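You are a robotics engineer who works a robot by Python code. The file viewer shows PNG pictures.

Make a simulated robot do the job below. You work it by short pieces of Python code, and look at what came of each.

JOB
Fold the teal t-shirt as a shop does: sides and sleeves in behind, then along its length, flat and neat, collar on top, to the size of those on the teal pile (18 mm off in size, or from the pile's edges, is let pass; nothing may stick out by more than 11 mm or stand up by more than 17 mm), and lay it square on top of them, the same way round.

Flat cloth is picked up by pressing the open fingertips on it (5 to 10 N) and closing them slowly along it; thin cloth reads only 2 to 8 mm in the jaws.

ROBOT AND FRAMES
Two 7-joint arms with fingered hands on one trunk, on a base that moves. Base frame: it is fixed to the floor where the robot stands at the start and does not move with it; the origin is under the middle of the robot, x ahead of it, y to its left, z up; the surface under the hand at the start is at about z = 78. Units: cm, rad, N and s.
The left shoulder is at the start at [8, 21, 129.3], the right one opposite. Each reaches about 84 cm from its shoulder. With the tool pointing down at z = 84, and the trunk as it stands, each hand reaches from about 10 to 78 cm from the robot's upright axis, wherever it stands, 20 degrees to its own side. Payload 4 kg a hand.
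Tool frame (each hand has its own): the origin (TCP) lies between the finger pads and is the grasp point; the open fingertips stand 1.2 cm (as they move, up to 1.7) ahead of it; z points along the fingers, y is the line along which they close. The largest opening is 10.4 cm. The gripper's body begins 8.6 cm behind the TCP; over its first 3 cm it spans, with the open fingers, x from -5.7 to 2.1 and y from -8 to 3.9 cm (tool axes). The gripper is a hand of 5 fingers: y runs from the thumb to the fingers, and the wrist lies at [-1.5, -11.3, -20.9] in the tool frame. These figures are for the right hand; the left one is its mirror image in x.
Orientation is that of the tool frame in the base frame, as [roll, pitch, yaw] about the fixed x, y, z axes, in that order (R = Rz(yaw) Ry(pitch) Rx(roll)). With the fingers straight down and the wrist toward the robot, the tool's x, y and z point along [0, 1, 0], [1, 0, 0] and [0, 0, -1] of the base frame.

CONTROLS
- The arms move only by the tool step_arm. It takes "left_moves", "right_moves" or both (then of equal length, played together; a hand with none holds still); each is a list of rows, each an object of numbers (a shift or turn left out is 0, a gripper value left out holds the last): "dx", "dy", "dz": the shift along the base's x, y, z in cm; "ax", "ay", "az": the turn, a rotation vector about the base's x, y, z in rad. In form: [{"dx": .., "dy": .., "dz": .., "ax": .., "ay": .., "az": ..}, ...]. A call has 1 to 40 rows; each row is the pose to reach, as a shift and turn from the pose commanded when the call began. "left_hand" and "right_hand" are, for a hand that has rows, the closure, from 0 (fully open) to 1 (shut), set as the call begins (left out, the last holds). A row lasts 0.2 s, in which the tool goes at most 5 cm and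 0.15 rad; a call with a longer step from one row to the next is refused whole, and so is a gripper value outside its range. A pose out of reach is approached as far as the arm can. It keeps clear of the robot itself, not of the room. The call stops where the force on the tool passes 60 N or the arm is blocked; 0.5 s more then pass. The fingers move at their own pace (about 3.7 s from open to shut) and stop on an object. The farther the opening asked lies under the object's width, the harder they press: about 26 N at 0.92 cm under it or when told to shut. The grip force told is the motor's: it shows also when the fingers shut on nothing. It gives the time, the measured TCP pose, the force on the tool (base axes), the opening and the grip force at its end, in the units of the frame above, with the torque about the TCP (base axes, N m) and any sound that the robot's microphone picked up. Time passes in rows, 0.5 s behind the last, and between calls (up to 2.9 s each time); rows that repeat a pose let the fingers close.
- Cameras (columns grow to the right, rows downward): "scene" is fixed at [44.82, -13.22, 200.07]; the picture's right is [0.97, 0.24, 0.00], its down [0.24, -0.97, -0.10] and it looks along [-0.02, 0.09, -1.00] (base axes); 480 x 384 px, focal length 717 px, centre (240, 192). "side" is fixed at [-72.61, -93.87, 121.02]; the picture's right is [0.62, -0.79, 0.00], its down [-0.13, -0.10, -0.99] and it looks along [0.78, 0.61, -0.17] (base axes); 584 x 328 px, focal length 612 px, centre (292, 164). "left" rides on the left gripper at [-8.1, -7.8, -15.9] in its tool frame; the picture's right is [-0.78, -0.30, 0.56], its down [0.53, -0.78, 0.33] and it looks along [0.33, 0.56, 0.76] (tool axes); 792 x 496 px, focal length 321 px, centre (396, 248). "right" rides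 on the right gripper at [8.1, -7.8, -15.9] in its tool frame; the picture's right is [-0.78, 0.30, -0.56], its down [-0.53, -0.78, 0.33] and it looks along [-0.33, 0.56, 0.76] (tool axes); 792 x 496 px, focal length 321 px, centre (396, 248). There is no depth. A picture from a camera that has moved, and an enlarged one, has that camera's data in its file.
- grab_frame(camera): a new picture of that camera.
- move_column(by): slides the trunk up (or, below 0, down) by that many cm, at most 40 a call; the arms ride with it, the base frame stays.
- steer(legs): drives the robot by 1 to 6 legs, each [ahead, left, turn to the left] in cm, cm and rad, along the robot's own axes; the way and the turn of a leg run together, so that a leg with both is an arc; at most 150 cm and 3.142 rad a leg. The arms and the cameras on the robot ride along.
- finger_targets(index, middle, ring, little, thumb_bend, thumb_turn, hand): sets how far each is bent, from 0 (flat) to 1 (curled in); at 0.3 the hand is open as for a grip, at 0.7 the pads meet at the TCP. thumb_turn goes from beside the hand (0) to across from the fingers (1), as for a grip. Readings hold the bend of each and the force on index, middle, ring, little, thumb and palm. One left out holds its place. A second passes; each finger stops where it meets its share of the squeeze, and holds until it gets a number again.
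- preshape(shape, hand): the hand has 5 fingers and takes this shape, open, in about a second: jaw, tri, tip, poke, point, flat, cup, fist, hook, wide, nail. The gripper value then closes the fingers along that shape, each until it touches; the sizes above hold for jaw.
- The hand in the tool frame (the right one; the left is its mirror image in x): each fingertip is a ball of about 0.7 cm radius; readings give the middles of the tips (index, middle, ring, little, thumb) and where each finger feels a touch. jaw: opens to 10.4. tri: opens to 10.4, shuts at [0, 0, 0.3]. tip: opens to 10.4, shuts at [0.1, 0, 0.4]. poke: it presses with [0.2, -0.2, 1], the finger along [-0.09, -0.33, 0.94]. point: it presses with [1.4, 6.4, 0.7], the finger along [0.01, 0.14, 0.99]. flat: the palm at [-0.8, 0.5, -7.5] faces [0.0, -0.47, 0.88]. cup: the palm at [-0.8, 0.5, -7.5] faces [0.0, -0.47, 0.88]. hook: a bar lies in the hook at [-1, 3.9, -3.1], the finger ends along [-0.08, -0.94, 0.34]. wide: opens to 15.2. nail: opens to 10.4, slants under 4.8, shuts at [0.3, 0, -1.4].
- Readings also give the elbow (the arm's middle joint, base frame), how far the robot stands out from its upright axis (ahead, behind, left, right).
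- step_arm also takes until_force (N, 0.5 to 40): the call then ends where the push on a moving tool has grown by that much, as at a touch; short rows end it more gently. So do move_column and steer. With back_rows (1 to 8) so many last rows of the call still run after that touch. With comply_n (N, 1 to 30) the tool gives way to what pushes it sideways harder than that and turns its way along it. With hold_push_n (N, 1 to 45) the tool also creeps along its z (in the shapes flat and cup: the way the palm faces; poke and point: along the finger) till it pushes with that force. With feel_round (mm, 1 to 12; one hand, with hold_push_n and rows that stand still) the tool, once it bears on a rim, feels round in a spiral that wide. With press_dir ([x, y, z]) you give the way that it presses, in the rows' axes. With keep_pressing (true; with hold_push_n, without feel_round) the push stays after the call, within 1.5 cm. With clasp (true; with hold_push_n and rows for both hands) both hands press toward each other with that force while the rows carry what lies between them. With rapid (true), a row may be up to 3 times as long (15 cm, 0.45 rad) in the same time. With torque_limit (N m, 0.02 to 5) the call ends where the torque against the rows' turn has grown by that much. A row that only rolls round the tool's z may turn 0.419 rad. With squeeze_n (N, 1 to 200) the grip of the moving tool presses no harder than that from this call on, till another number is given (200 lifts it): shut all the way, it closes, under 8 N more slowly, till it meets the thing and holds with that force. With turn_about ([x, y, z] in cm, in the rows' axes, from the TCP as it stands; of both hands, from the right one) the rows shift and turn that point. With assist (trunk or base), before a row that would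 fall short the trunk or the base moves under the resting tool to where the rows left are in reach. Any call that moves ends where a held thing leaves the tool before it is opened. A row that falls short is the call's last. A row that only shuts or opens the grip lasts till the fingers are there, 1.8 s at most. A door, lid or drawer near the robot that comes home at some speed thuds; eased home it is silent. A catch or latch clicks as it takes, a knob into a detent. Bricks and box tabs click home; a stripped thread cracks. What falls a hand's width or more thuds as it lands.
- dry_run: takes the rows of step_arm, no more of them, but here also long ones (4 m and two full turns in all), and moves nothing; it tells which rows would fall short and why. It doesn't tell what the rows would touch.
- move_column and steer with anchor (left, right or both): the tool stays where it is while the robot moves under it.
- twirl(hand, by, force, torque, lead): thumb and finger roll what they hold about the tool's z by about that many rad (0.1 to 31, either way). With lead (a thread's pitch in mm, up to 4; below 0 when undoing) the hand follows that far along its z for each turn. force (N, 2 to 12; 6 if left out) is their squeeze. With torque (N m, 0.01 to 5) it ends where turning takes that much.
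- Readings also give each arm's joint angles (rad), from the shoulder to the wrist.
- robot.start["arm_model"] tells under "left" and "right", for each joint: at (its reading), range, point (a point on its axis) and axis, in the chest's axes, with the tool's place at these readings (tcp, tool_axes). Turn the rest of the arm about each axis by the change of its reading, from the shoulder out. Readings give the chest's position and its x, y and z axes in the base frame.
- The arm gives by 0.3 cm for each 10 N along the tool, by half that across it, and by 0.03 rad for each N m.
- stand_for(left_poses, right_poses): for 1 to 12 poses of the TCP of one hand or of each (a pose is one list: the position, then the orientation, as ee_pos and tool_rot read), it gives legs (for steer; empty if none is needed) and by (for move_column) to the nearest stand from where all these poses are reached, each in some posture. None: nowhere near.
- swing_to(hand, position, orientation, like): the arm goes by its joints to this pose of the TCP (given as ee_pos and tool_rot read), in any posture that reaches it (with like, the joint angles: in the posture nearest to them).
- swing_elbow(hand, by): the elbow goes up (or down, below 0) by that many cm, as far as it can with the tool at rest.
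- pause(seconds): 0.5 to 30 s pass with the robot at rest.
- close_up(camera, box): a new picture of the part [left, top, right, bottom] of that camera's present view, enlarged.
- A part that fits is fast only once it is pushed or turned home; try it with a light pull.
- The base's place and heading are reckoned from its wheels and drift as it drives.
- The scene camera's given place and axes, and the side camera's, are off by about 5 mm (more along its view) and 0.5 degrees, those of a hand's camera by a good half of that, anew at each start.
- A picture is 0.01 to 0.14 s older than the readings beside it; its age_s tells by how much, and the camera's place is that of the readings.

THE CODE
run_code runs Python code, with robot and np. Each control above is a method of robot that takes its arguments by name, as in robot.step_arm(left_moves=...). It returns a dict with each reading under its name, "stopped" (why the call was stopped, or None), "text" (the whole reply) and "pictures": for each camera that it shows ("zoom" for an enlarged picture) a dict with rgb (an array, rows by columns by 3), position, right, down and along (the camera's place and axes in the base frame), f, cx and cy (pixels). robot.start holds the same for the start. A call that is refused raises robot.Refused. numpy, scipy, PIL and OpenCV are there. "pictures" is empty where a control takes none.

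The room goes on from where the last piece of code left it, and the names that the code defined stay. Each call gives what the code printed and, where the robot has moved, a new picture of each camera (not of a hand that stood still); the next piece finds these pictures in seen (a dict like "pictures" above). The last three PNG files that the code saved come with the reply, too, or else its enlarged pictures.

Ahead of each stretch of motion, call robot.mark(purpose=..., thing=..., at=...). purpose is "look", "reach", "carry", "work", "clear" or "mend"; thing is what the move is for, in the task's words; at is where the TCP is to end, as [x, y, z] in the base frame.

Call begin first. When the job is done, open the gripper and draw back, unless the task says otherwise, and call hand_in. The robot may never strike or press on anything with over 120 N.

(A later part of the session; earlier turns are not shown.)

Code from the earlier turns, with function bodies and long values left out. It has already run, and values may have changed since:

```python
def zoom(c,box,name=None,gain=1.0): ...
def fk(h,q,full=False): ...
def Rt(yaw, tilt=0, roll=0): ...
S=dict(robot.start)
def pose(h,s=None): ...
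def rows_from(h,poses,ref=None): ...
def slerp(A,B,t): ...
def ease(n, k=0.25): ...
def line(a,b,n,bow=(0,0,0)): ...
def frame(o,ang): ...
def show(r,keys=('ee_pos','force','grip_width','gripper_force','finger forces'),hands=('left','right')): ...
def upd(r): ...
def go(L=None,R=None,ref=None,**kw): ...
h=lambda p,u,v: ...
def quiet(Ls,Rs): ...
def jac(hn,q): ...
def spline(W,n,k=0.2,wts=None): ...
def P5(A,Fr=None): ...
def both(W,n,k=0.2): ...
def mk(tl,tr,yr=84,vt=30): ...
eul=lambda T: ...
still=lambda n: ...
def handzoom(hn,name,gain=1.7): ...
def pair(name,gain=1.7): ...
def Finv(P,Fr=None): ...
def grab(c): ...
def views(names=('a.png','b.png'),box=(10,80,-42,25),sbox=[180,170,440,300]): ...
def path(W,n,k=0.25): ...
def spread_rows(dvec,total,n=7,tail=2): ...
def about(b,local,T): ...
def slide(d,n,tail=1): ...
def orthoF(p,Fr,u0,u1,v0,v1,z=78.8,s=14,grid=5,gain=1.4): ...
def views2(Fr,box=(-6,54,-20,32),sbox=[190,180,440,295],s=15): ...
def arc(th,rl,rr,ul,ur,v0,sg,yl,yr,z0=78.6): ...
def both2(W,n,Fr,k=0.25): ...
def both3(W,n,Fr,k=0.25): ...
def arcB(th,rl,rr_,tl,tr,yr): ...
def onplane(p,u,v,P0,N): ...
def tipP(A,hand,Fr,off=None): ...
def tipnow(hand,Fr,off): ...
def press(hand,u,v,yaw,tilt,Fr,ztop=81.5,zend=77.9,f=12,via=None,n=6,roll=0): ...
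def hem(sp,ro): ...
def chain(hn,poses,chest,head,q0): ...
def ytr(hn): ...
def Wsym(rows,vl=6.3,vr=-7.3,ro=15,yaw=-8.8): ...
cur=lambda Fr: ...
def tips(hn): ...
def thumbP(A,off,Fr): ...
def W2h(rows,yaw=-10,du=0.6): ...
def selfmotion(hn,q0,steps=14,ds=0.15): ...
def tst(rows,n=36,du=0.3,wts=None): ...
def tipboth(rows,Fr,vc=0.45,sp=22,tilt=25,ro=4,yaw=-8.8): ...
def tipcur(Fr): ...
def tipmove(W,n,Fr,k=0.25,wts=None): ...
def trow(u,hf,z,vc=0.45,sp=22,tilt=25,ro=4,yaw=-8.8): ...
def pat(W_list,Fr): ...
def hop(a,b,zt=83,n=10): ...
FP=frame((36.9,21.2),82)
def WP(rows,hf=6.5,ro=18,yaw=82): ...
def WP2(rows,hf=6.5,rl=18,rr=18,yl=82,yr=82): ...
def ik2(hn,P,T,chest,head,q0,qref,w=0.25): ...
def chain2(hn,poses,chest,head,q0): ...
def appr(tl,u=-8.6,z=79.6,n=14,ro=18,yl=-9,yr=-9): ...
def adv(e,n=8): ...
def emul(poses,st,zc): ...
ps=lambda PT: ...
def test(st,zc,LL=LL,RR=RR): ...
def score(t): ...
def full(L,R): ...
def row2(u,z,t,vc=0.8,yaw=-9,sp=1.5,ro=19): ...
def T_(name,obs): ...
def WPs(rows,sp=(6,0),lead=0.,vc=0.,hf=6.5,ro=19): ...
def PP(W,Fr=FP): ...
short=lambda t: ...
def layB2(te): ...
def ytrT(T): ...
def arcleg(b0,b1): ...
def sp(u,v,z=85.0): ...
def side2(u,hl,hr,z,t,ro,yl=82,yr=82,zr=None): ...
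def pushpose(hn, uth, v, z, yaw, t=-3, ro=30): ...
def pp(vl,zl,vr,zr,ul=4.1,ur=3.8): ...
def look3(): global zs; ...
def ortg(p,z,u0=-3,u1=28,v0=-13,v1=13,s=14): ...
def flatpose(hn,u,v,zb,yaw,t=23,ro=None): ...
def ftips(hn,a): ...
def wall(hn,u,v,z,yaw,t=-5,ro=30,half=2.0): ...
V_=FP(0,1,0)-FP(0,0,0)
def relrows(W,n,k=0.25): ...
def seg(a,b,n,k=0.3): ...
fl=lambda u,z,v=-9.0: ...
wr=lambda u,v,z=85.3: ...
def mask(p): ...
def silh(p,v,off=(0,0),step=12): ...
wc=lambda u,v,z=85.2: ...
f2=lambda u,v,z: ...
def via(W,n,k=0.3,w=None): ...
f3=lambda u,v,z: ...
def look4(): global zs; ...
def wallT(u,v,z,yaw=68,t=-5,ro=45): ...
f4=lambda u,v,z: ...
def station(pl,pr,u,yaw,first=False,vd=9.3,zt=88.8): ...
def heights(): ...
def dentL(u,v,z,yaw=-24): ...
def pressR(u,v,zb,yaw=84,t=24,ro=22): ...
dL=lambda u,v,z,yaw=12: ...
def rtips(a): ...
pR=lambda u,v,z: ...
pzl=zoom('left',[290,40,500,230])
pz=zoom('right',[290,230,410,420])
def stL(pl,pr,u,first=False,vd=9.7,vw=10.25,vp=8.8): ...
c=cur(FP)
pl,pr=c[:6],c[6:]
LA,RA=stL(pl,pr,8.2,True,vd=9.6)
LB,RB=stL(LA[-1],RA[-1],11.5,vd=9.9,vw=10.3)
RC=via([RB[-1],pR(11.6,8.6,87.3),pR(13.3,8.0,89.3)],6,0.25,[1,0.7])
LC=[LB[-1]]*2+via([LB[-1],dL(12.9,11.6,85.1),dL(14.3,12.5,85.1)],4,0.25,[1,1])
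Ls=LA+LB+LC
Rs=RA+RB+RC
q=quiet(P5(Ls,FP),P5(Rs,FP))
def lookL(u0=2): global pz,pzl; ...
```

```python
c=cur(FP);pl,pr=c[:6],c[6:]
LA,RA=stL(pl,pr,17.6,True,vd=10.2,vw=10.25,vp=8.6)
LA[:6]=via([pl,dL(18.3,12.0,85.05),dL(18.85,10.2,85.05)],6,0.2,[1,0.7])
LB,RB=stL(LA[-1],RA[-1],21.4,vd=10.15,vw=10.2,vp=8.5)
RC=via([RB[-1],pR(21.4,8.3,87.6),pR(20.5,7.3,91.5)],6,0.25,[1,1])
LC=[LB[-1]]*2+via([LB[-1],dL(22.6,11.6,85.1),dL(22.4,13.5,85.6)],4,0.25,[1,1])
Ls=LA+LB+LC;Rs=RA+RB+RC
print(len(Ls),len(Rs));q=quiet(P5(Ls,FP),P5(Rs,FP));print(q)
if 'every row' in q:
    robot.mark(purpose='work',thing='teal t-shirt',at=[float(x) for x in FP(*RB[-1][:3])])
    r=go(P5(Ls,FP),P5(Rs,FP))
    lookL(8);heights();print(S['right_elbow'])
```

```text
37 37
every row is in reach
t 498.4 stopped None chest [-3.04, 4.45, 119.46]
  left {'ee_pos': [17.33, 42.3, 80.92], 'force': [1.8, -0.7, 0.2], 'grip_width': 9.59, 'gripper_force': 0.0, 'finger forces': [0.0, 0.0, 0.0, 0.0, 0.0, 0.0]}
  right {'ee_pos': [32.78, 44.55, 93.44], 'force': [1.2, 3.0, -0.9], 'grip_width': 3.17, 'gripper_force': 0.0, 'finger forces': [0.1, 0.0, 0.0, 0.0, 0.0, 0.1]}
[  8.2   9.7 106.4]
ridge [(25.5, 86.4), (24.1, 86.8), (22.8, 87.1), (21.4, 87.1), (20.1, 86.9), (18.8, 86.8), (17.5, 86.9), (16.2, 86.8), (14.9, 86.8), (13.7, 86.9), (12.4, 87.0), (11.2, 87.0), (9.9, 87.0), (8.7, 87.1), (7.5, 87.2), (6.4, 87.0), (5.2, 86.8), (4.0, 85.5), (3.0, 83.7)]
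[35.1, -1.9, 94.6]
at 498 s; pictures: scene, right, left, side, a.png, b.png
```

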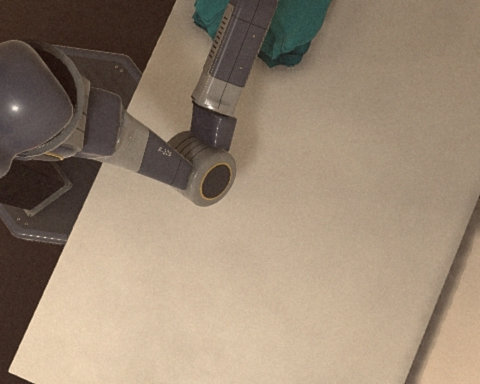

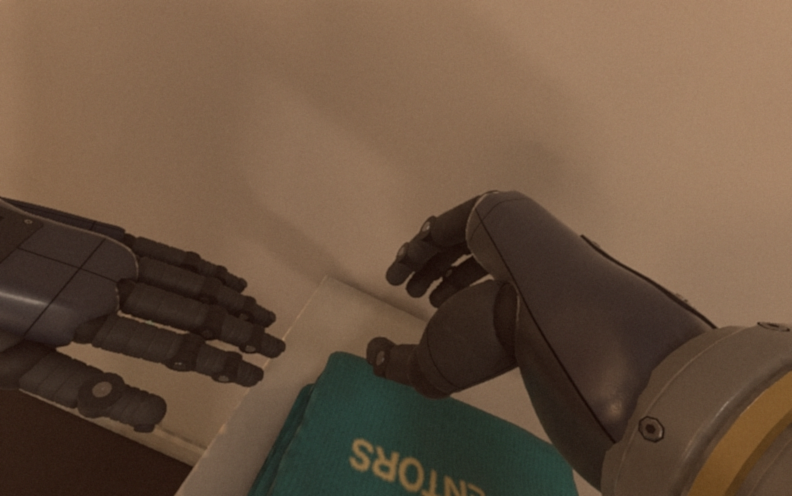

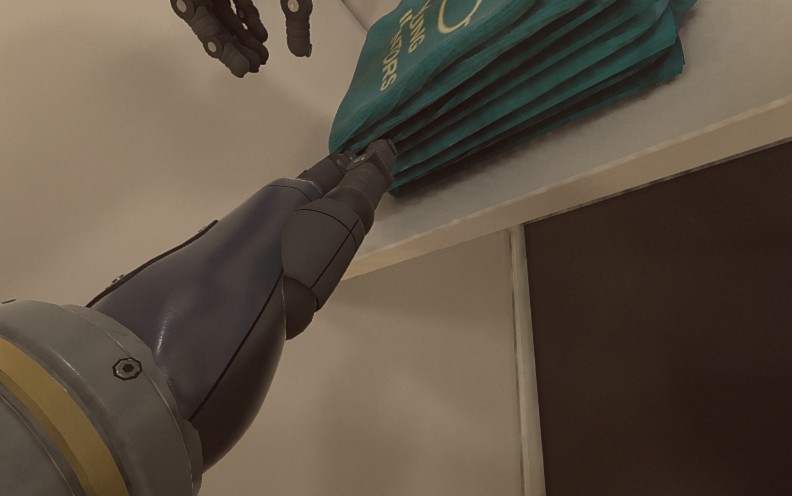

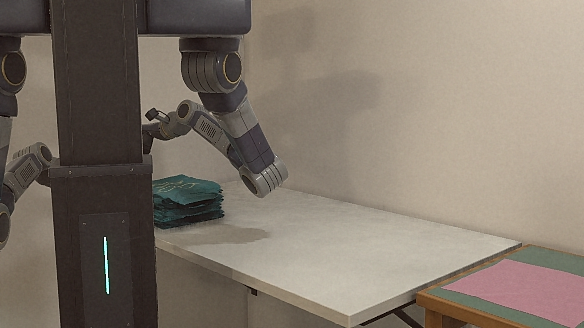

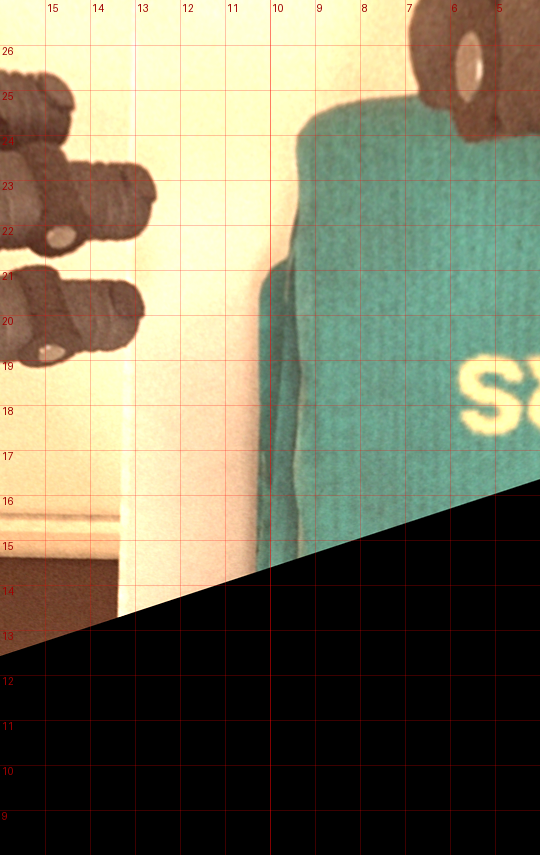

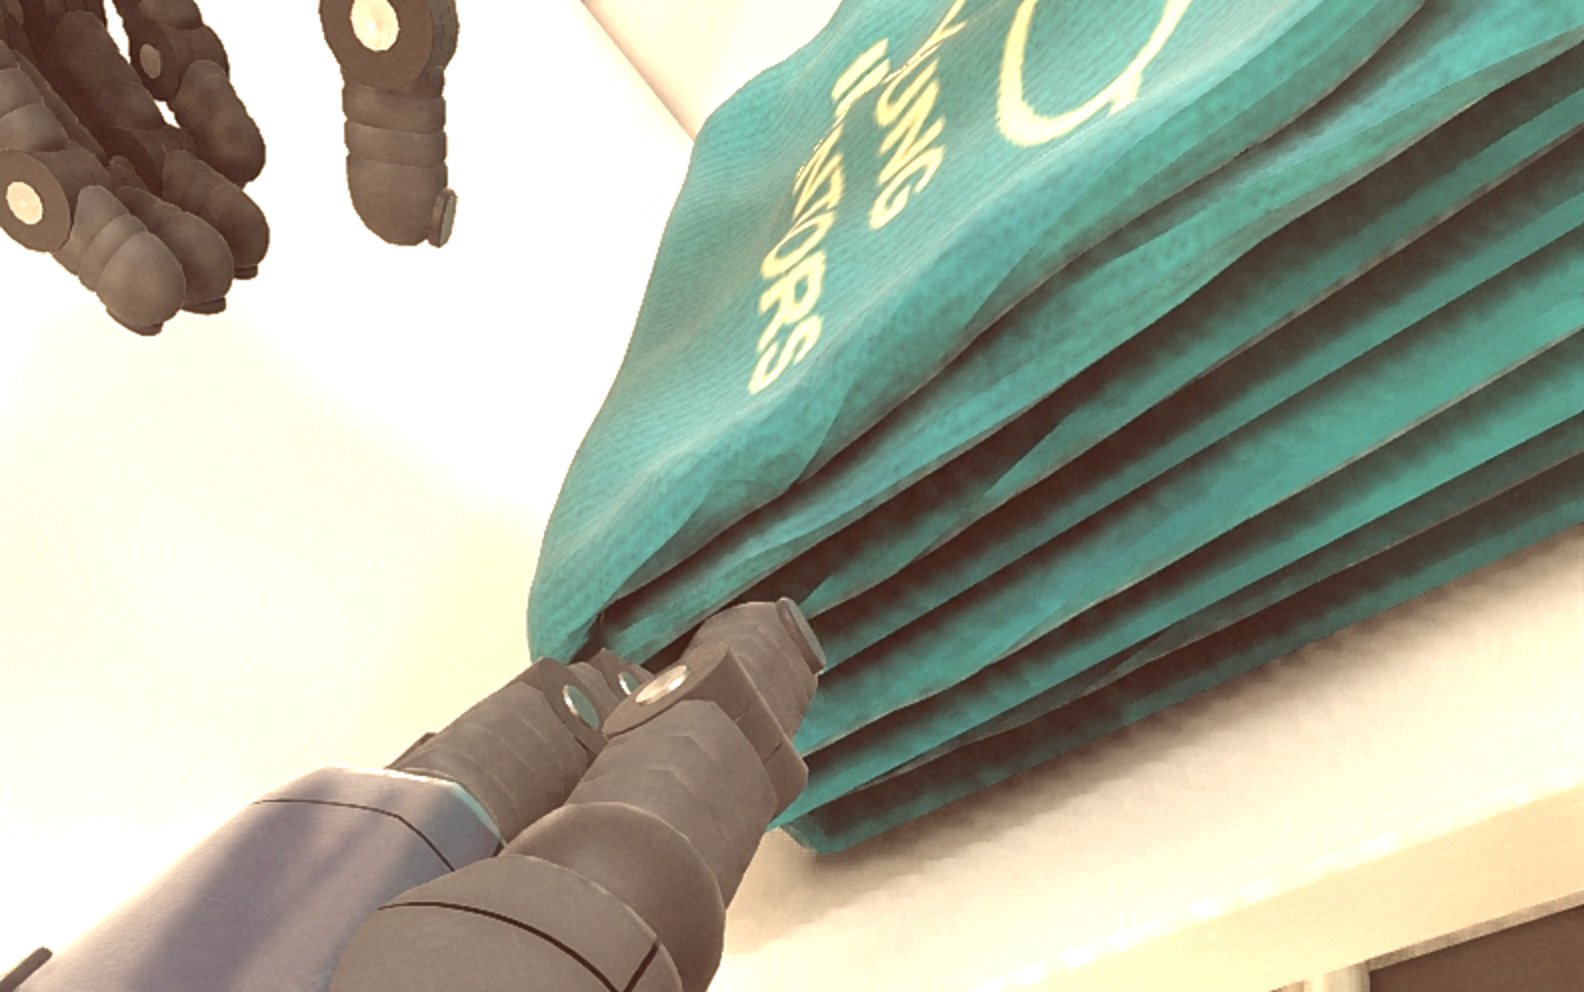

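```python
CAM={'right':(np.array([8.1,-7.8,-15.9]),np.array([-0.78,0.30,-0.56]),np.array([-0.53,-0.78,0.33]),np.array([-0.33,0.56,0.76])),
     'left':(np.array([-8.1,-7.8,-15.9]),np.array([-0.78,-0.30,0.56]),np.array([0.53,-0.78,0.33]),np.array([0.33,0.56,0.76]))}
def vis(hn,a):
    P,T=FP(*a[:3]),Rt(*a[3:]);c,r,d,al=CAM[hn];C=P+T@c;out=[]
    for u,v in ((-1,10),(-1,-10.5),(25,10),(25,-10.5)):
        X=T.T@(FP(u,v,86)-C);out.append((int(396+321*X@r/(X@al)),int(248+321*X@d/(X@al))))
    return Finv(C,FP).round(1).tolist(),out
c=cur(FP);pl,pr=c[:6],c[6:];print(np.round(c,1))
for a in ([14,-16,106,70,0,25],[16,-16,106,70,-5,25],[16,-18,106,65,0,30],[14,-18,108,60,0,25],[18,-18,108,70,-10,25]):
    print(a,vis('right',a),quiet(None,P5(seg(pr,a,16),FP)))
for a in ([24,24,100,12,15,3],[28,22,100,12,5,0],[30,22,102,15,0,-5]):
    print(a,vis('left',a),quiet(P5(seg(pl,a,16),FP),None))
```

```text
[18.2 22.3 80.9 12.3 15.1  3.1 22.6  7.3 93.4 83.8 24.  18. ]
[14, -16, 106, 70, 0, 25] ([6.5, -13.8, 123.8], [(-1, 530), (268, 552), (164, 250), (332, 277)]) every row is in reach
[16, -16, 106, 70, -5, 25] ([10.0, -14.1, 124.4], [(20, 529), (274, 551), (165, 251), (334, 277)]) every row is in reach
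[16, -18, 106, 65, 0, 30] ([8.3, -16.6, 123.8], [(-10, 611), (272, 603), (145, 293), (319, 300)]) every row is in reach
[14, -18, 108, 60, 0, 25] ([7.0, -14.5, 125.8], [(-11, 607), (276, 563), (119, 289), (300, 289)]) every row is in reach
[18, -18, 108, 70, -10, 25] ([13.6, -16.4, 126.9], [(39, 515), (264, 536), (158, 256), (322, 280)]) every row is in reach
[24, 24, 100, 12, 15, 3] ([11.7, 31.8, 112.9], [(876, 116), (728, -6), (490, 240), (485, 127)]) every row is in reach
[28, 22, 100, 12, 5, 0] ([17.3, 27.8, 115.2], [(930, 106), (760, -45), (505, 225), (485, 94)]) every row is in reach
[30, 22, 102, 15, 0, -5] ([20.8, 26.6, 118.6], [(910, 157), (778, -12), (517, 226), (500, 90)]) every row is in reach
at 498 s; pictures: scene, side
```

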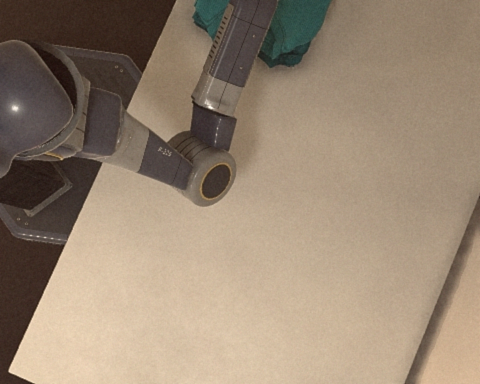

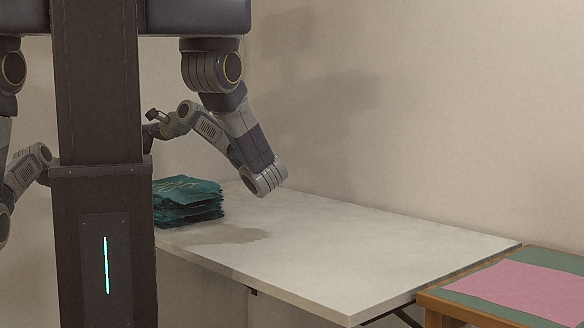

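```python
for a in ([8,-16,106,82,-5,18],[6,-17,106,82,0,18],[8,-18,106,82,-8,20],[5,-18,106,82,-5,20]):
    print(a,vis('right',a),quiet(None,P5(seg(pr,a,16),FP)))
for a in ([14,26,100,-8,15,3],[14,26,100,-8,5,0],[12,25,102,-8,0,0],[14,26,102,-15,0,0]):
    print(a,vis('left',a),quiet(P5(seg(pl,a,16),FP),None))
```

```text
[8, -16, 106, 82, -5, 18] ([1.8, -13.2, 124.2], [(52, 338), (259, 417), (217, 152), (359, 215)]) every row is in reach
[6, -17, 106, 82, 0, 18] ([-1.8, -14.2, 123.6], [(39, 330), (250, 411), (213, 155), (351, 216)]) every row is in reach
[8, -18, 106, 82, -8, 20] ([2.7, -15.8, 124.6], [(57, 326), (253, 401), (211, 143), (353, 203)]) every row is in reach
[5, -18, 106, 82, -5, 20] ([-1.2, -15.8, 124.3], [(70, 307), (263, 382), (221, 138), (358, 196)]) every row is in reach
[14, 26, 100, -8, 15, 3] ([5.1, 37.5, 112.9], [(574, 164), (500, 98), (388, 289), (375, 202)]) every row is in reach
[14, 26, 100, -8, 5, 0] ([5.9, 35.2, 115.2], [(547, 145), (471, 68), (364, 269), (342, 175)]) every row is in reach
[12, 25, 102, -8, 0, 0] ([3.9, 32.8, 117.9], [(530, 158), (455, 71), (356, 276), (328, 178)]) every row is in reach
[14, 26, 102, -15, 0, 0] ([6.9, 34.7, 117.9], [(517, 144), (434, 75), (357, 278), (319, 188)]) every row is in reach
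at 498 s; pictures: scene, side
```

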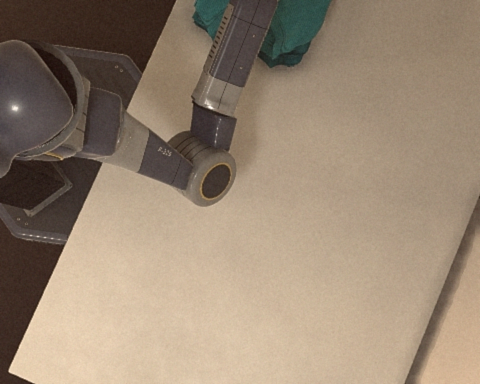

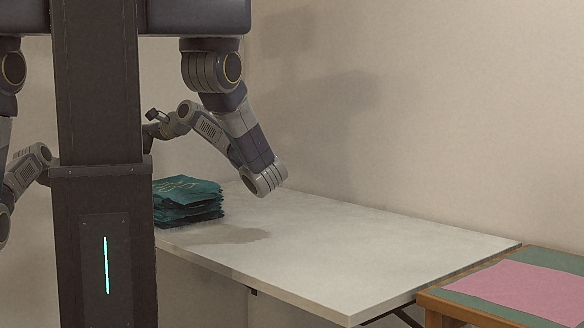

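```python
Rs=via([pr,[19,1,100,83,15,18],[9,-17,105,80,-3,20]],16,0.3,[0.5,1])
Ls=via([pl,[18,25,88,8,14,2],[16,27,99,0,10,0]],16,0.3,[0.7,1])
q=quiet(P5(Ls,FP),P5(Rs,FP));print(q)
if 'every row' in q:
    robot.mark(purpose='clear',thing='teal t-shirt',at=[float(x) for x in FP(*Rs[-1][:3])])
    r=go(P5(Ls,FP),P5(Rs,FP),right_hand=0.0)
    heights()
    pz=zoom('right',[20,110,400,460]);print(Finv(np.array(pz['position']),FP).round(1))
    orthoF(pz,FP,-4,29,-14,14,z=85.7,s=32,gain=2.2,grid=1).save('a.png')
    orthoF(zoom('scene',[170,0,350,110]),FP,-3,14,-14,14,z=85.5,s=40,gain=1.9,grid=1).save('b.png')
    zoom('side',[145,160,235,225],'c.png',1.7)
```

```text
every row is in reach
t 502.8 stopped None chest [-2.92, 4.46, 119.45]
  left {'ee_pos': [12.39, 40.84, 98.95], 'force': [0.5, -0.4, 0.6], 'grip_width': 9.59, 'gripper_force': 0.0, 'finger forces': [0.0, 0.0, 0.0, 0.0, 0.1, 0.0]}
  right {'ee_pos': [55.0, 27.83, 104.93], 'force': [-0.9, 2.5, 0.8], 'grip_width': 9.66, 'gripper_force': 0.1, 'finger forces': [0.0, 0.0, 0.0, 0.1, 0.0, 0.0]}
ridge [(25.5, 86.4), (24.1, 86.8), (22.7, 87.1), (21.4, 87.1), (20.1, 86.9), (18.8, 86.8), (17.5, 86.9), (16.2, 86.8), (14.9, 86.8), (13.7, 86.9), (12.4, 87.0), (11.2, 87.0), (9.9, 87.0), (8.7, 87.1), (7.5, 87.2), (6.4, 87.0), (5.2, 86.8), (4.0, 85.5), (3.0, 83.7)]
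[  2.3 -14.7 123. ]
at 506 s; pictures: scene, right, left, side, a.png, b.png, c.png
```

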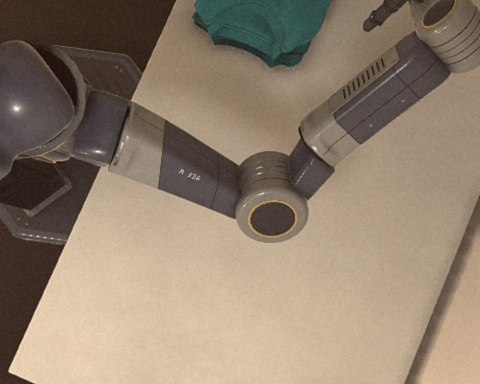

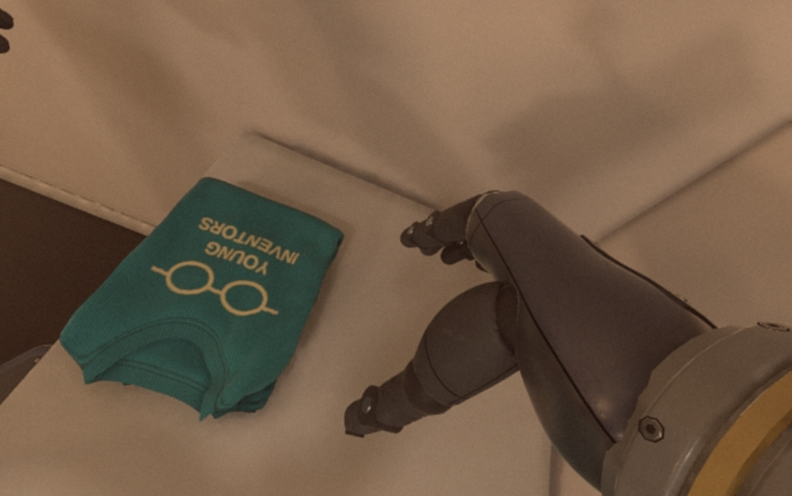

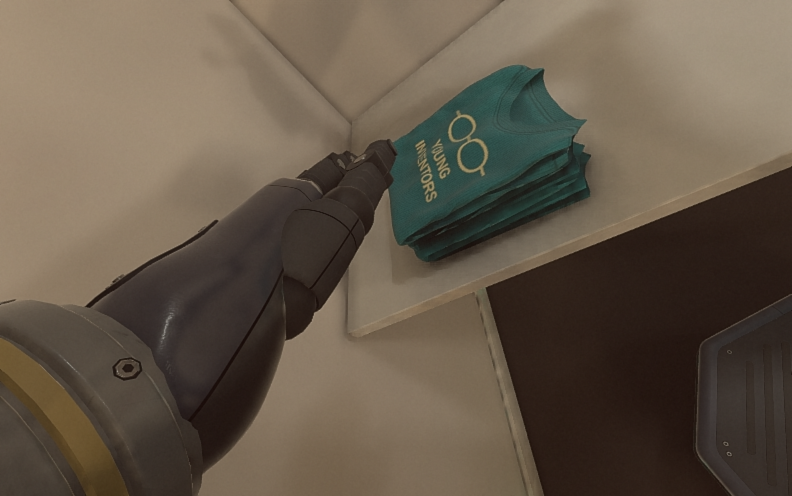

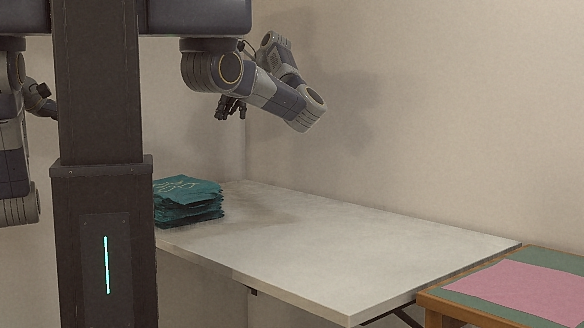

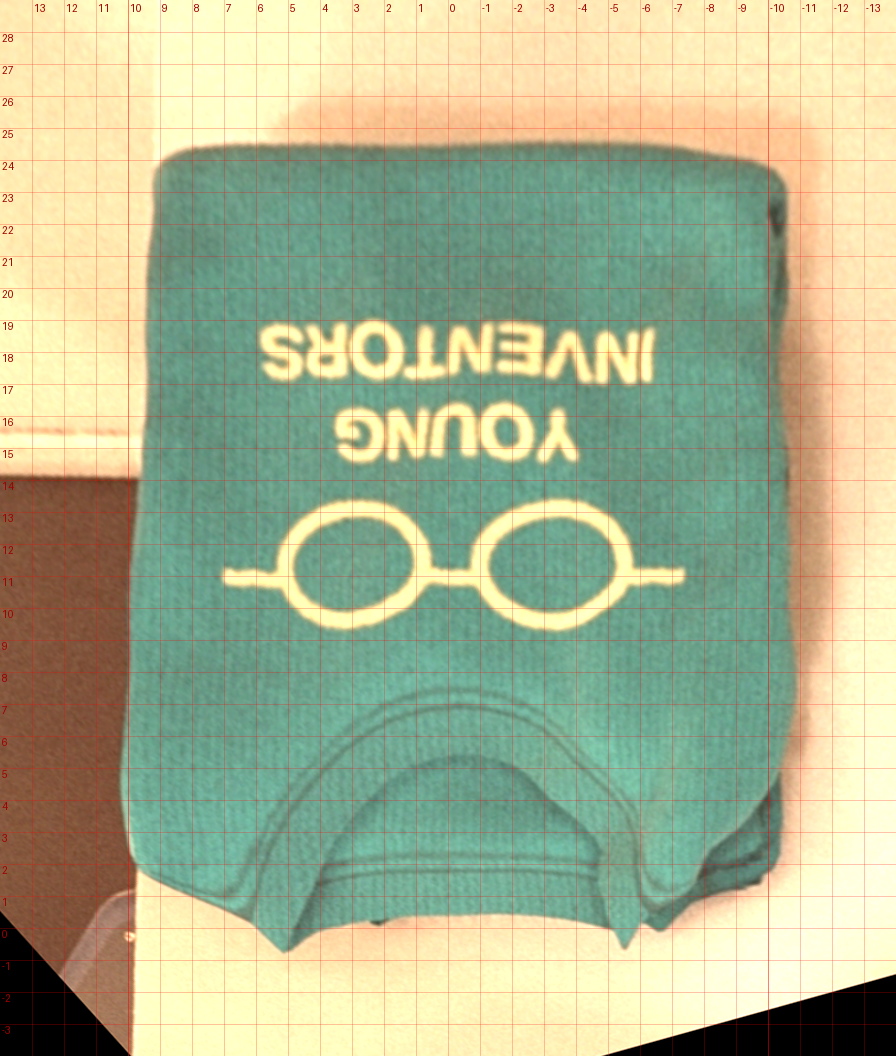

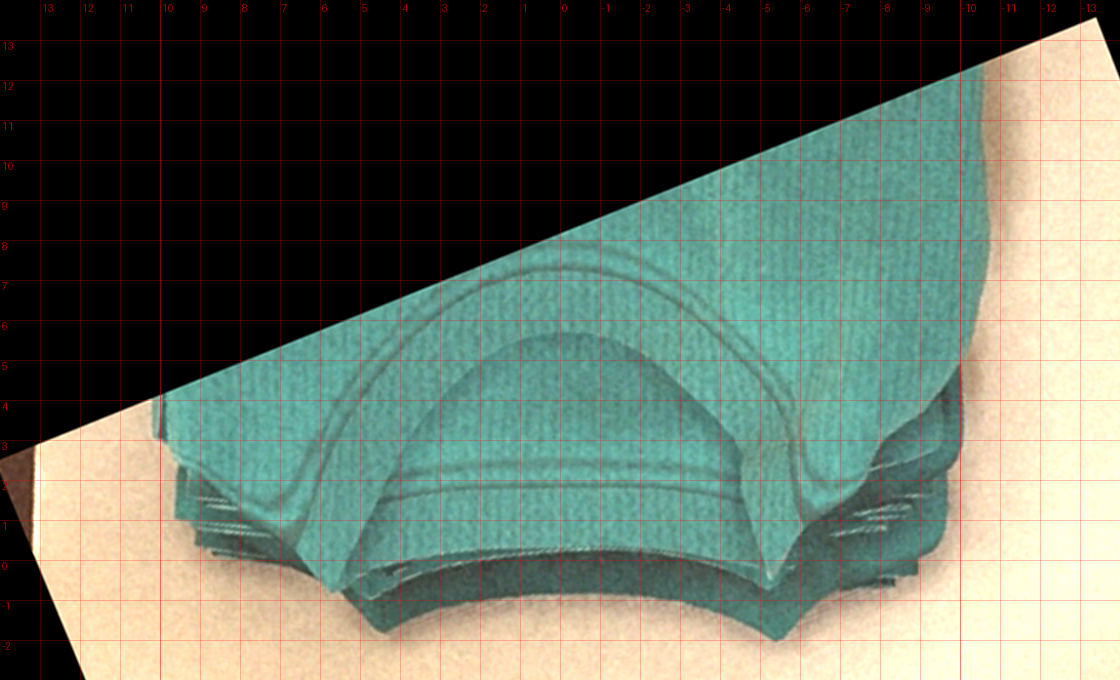

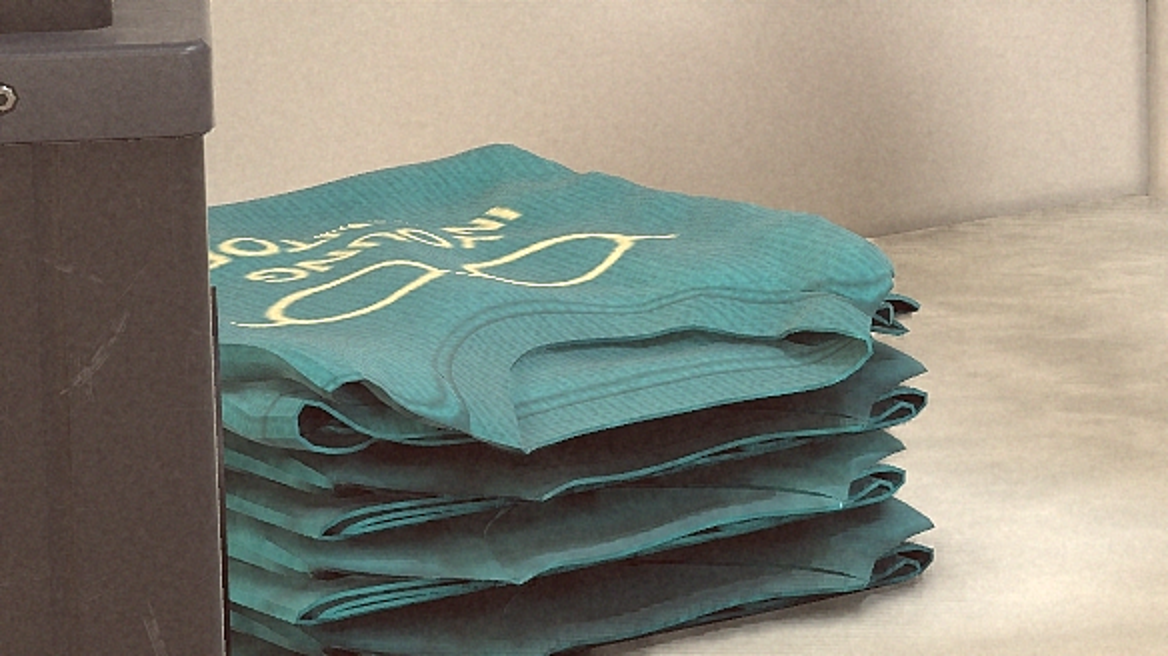

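```python
pzl=zoom('left',[360,50,620,280],'a.png',2.2)
pz=zoom('right',[40,160,360,430],'b.png',2.3)
print(S['left_fingertips'],S['right_fingertips'])
```

```text
[[-1.2, 9.6, -2.34], [1.11, 10.63, -2.03], [3.23, 9.79, -2.39], [5.56, 7.6, -3.62], [-4.15, 5.58, -4.67]] [[0.61, 5.38, 0.38], [-1.1, 5.93, 0.41], [-2.77, 6.04, 0.05], [-4.3, 5.78, -1.89], [-0.04, -5.83, 0.14]]
at 509 s; pictures: a.png, b.png
```

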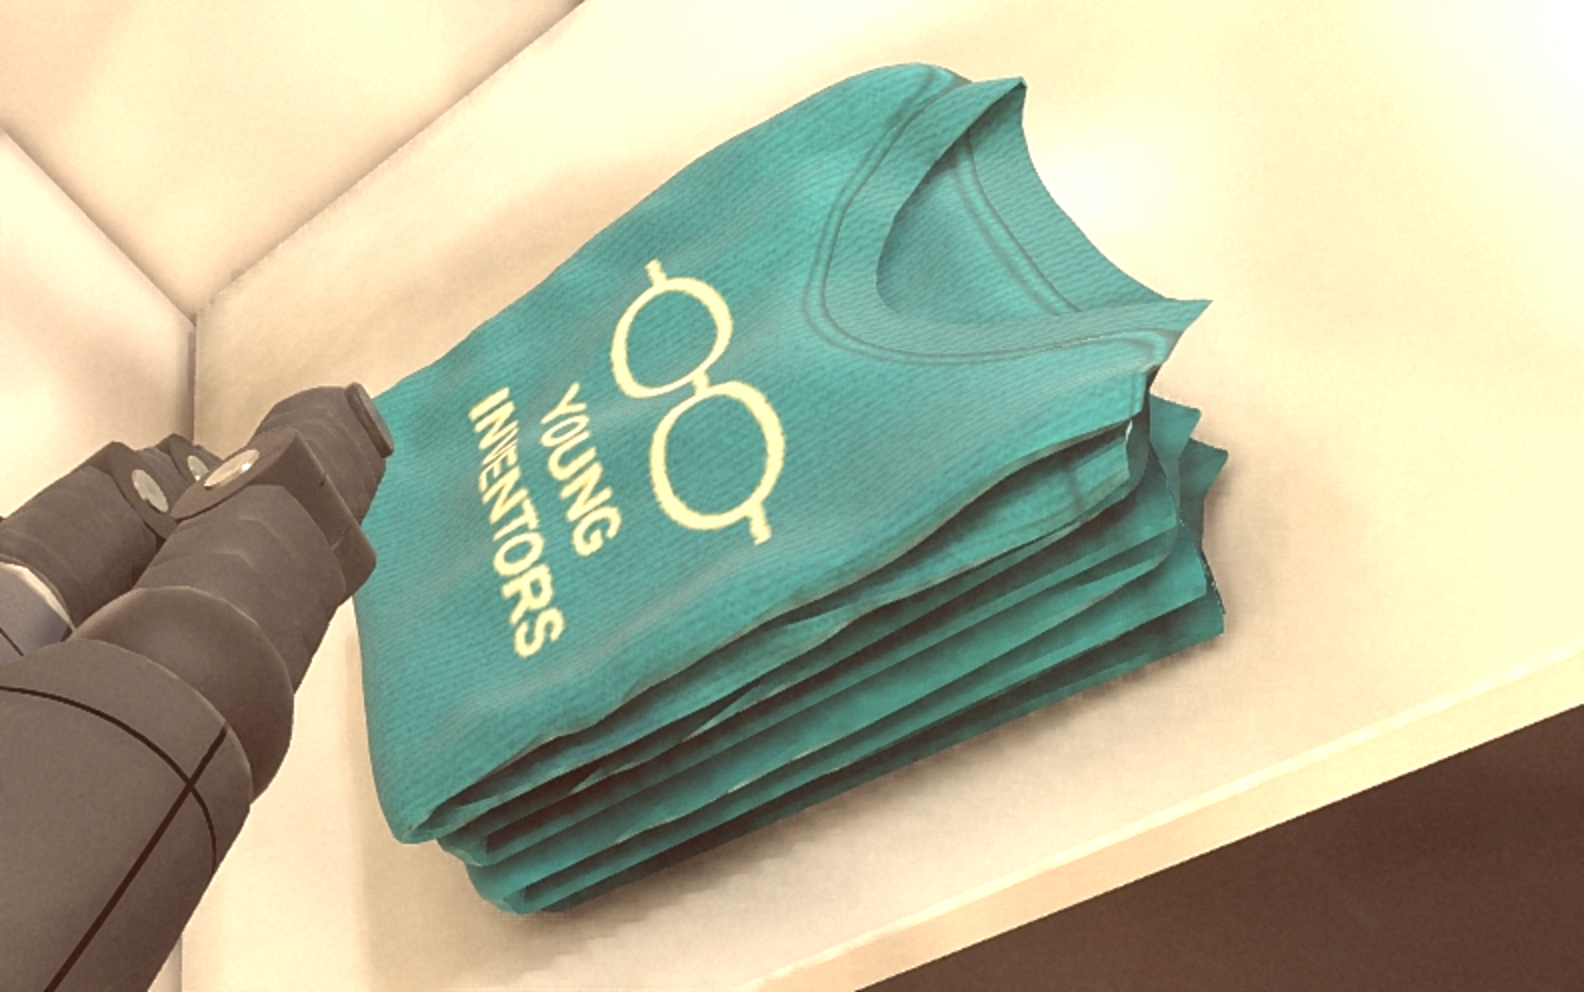

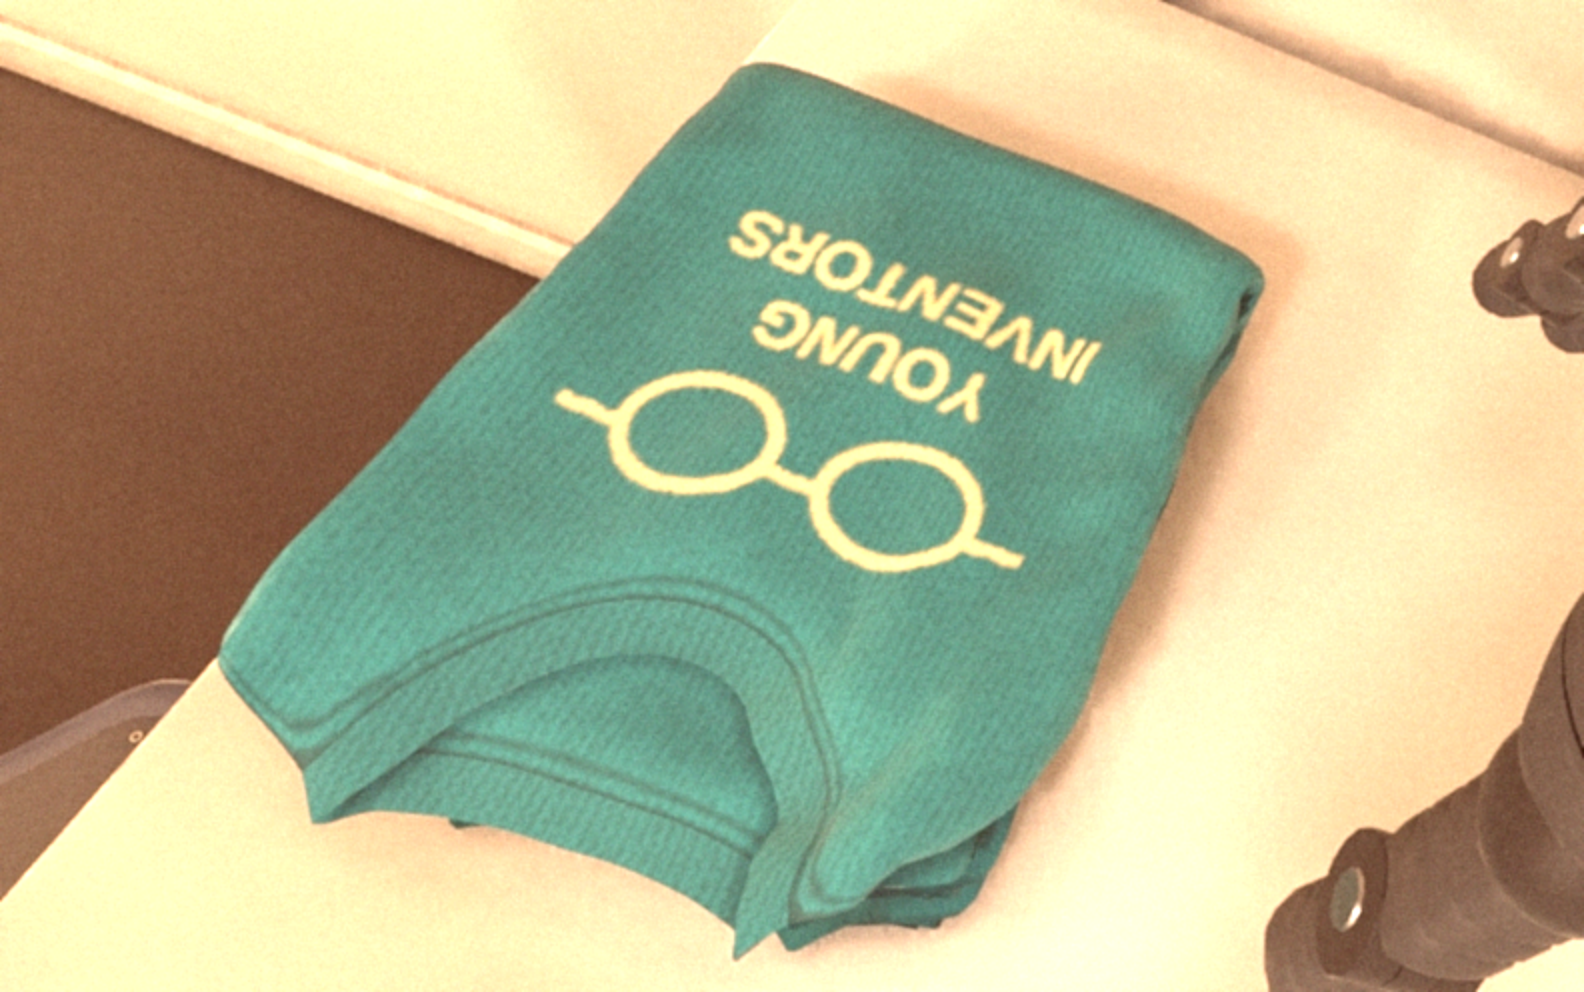

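Request:
hand_in()

```text
Handed in.
```

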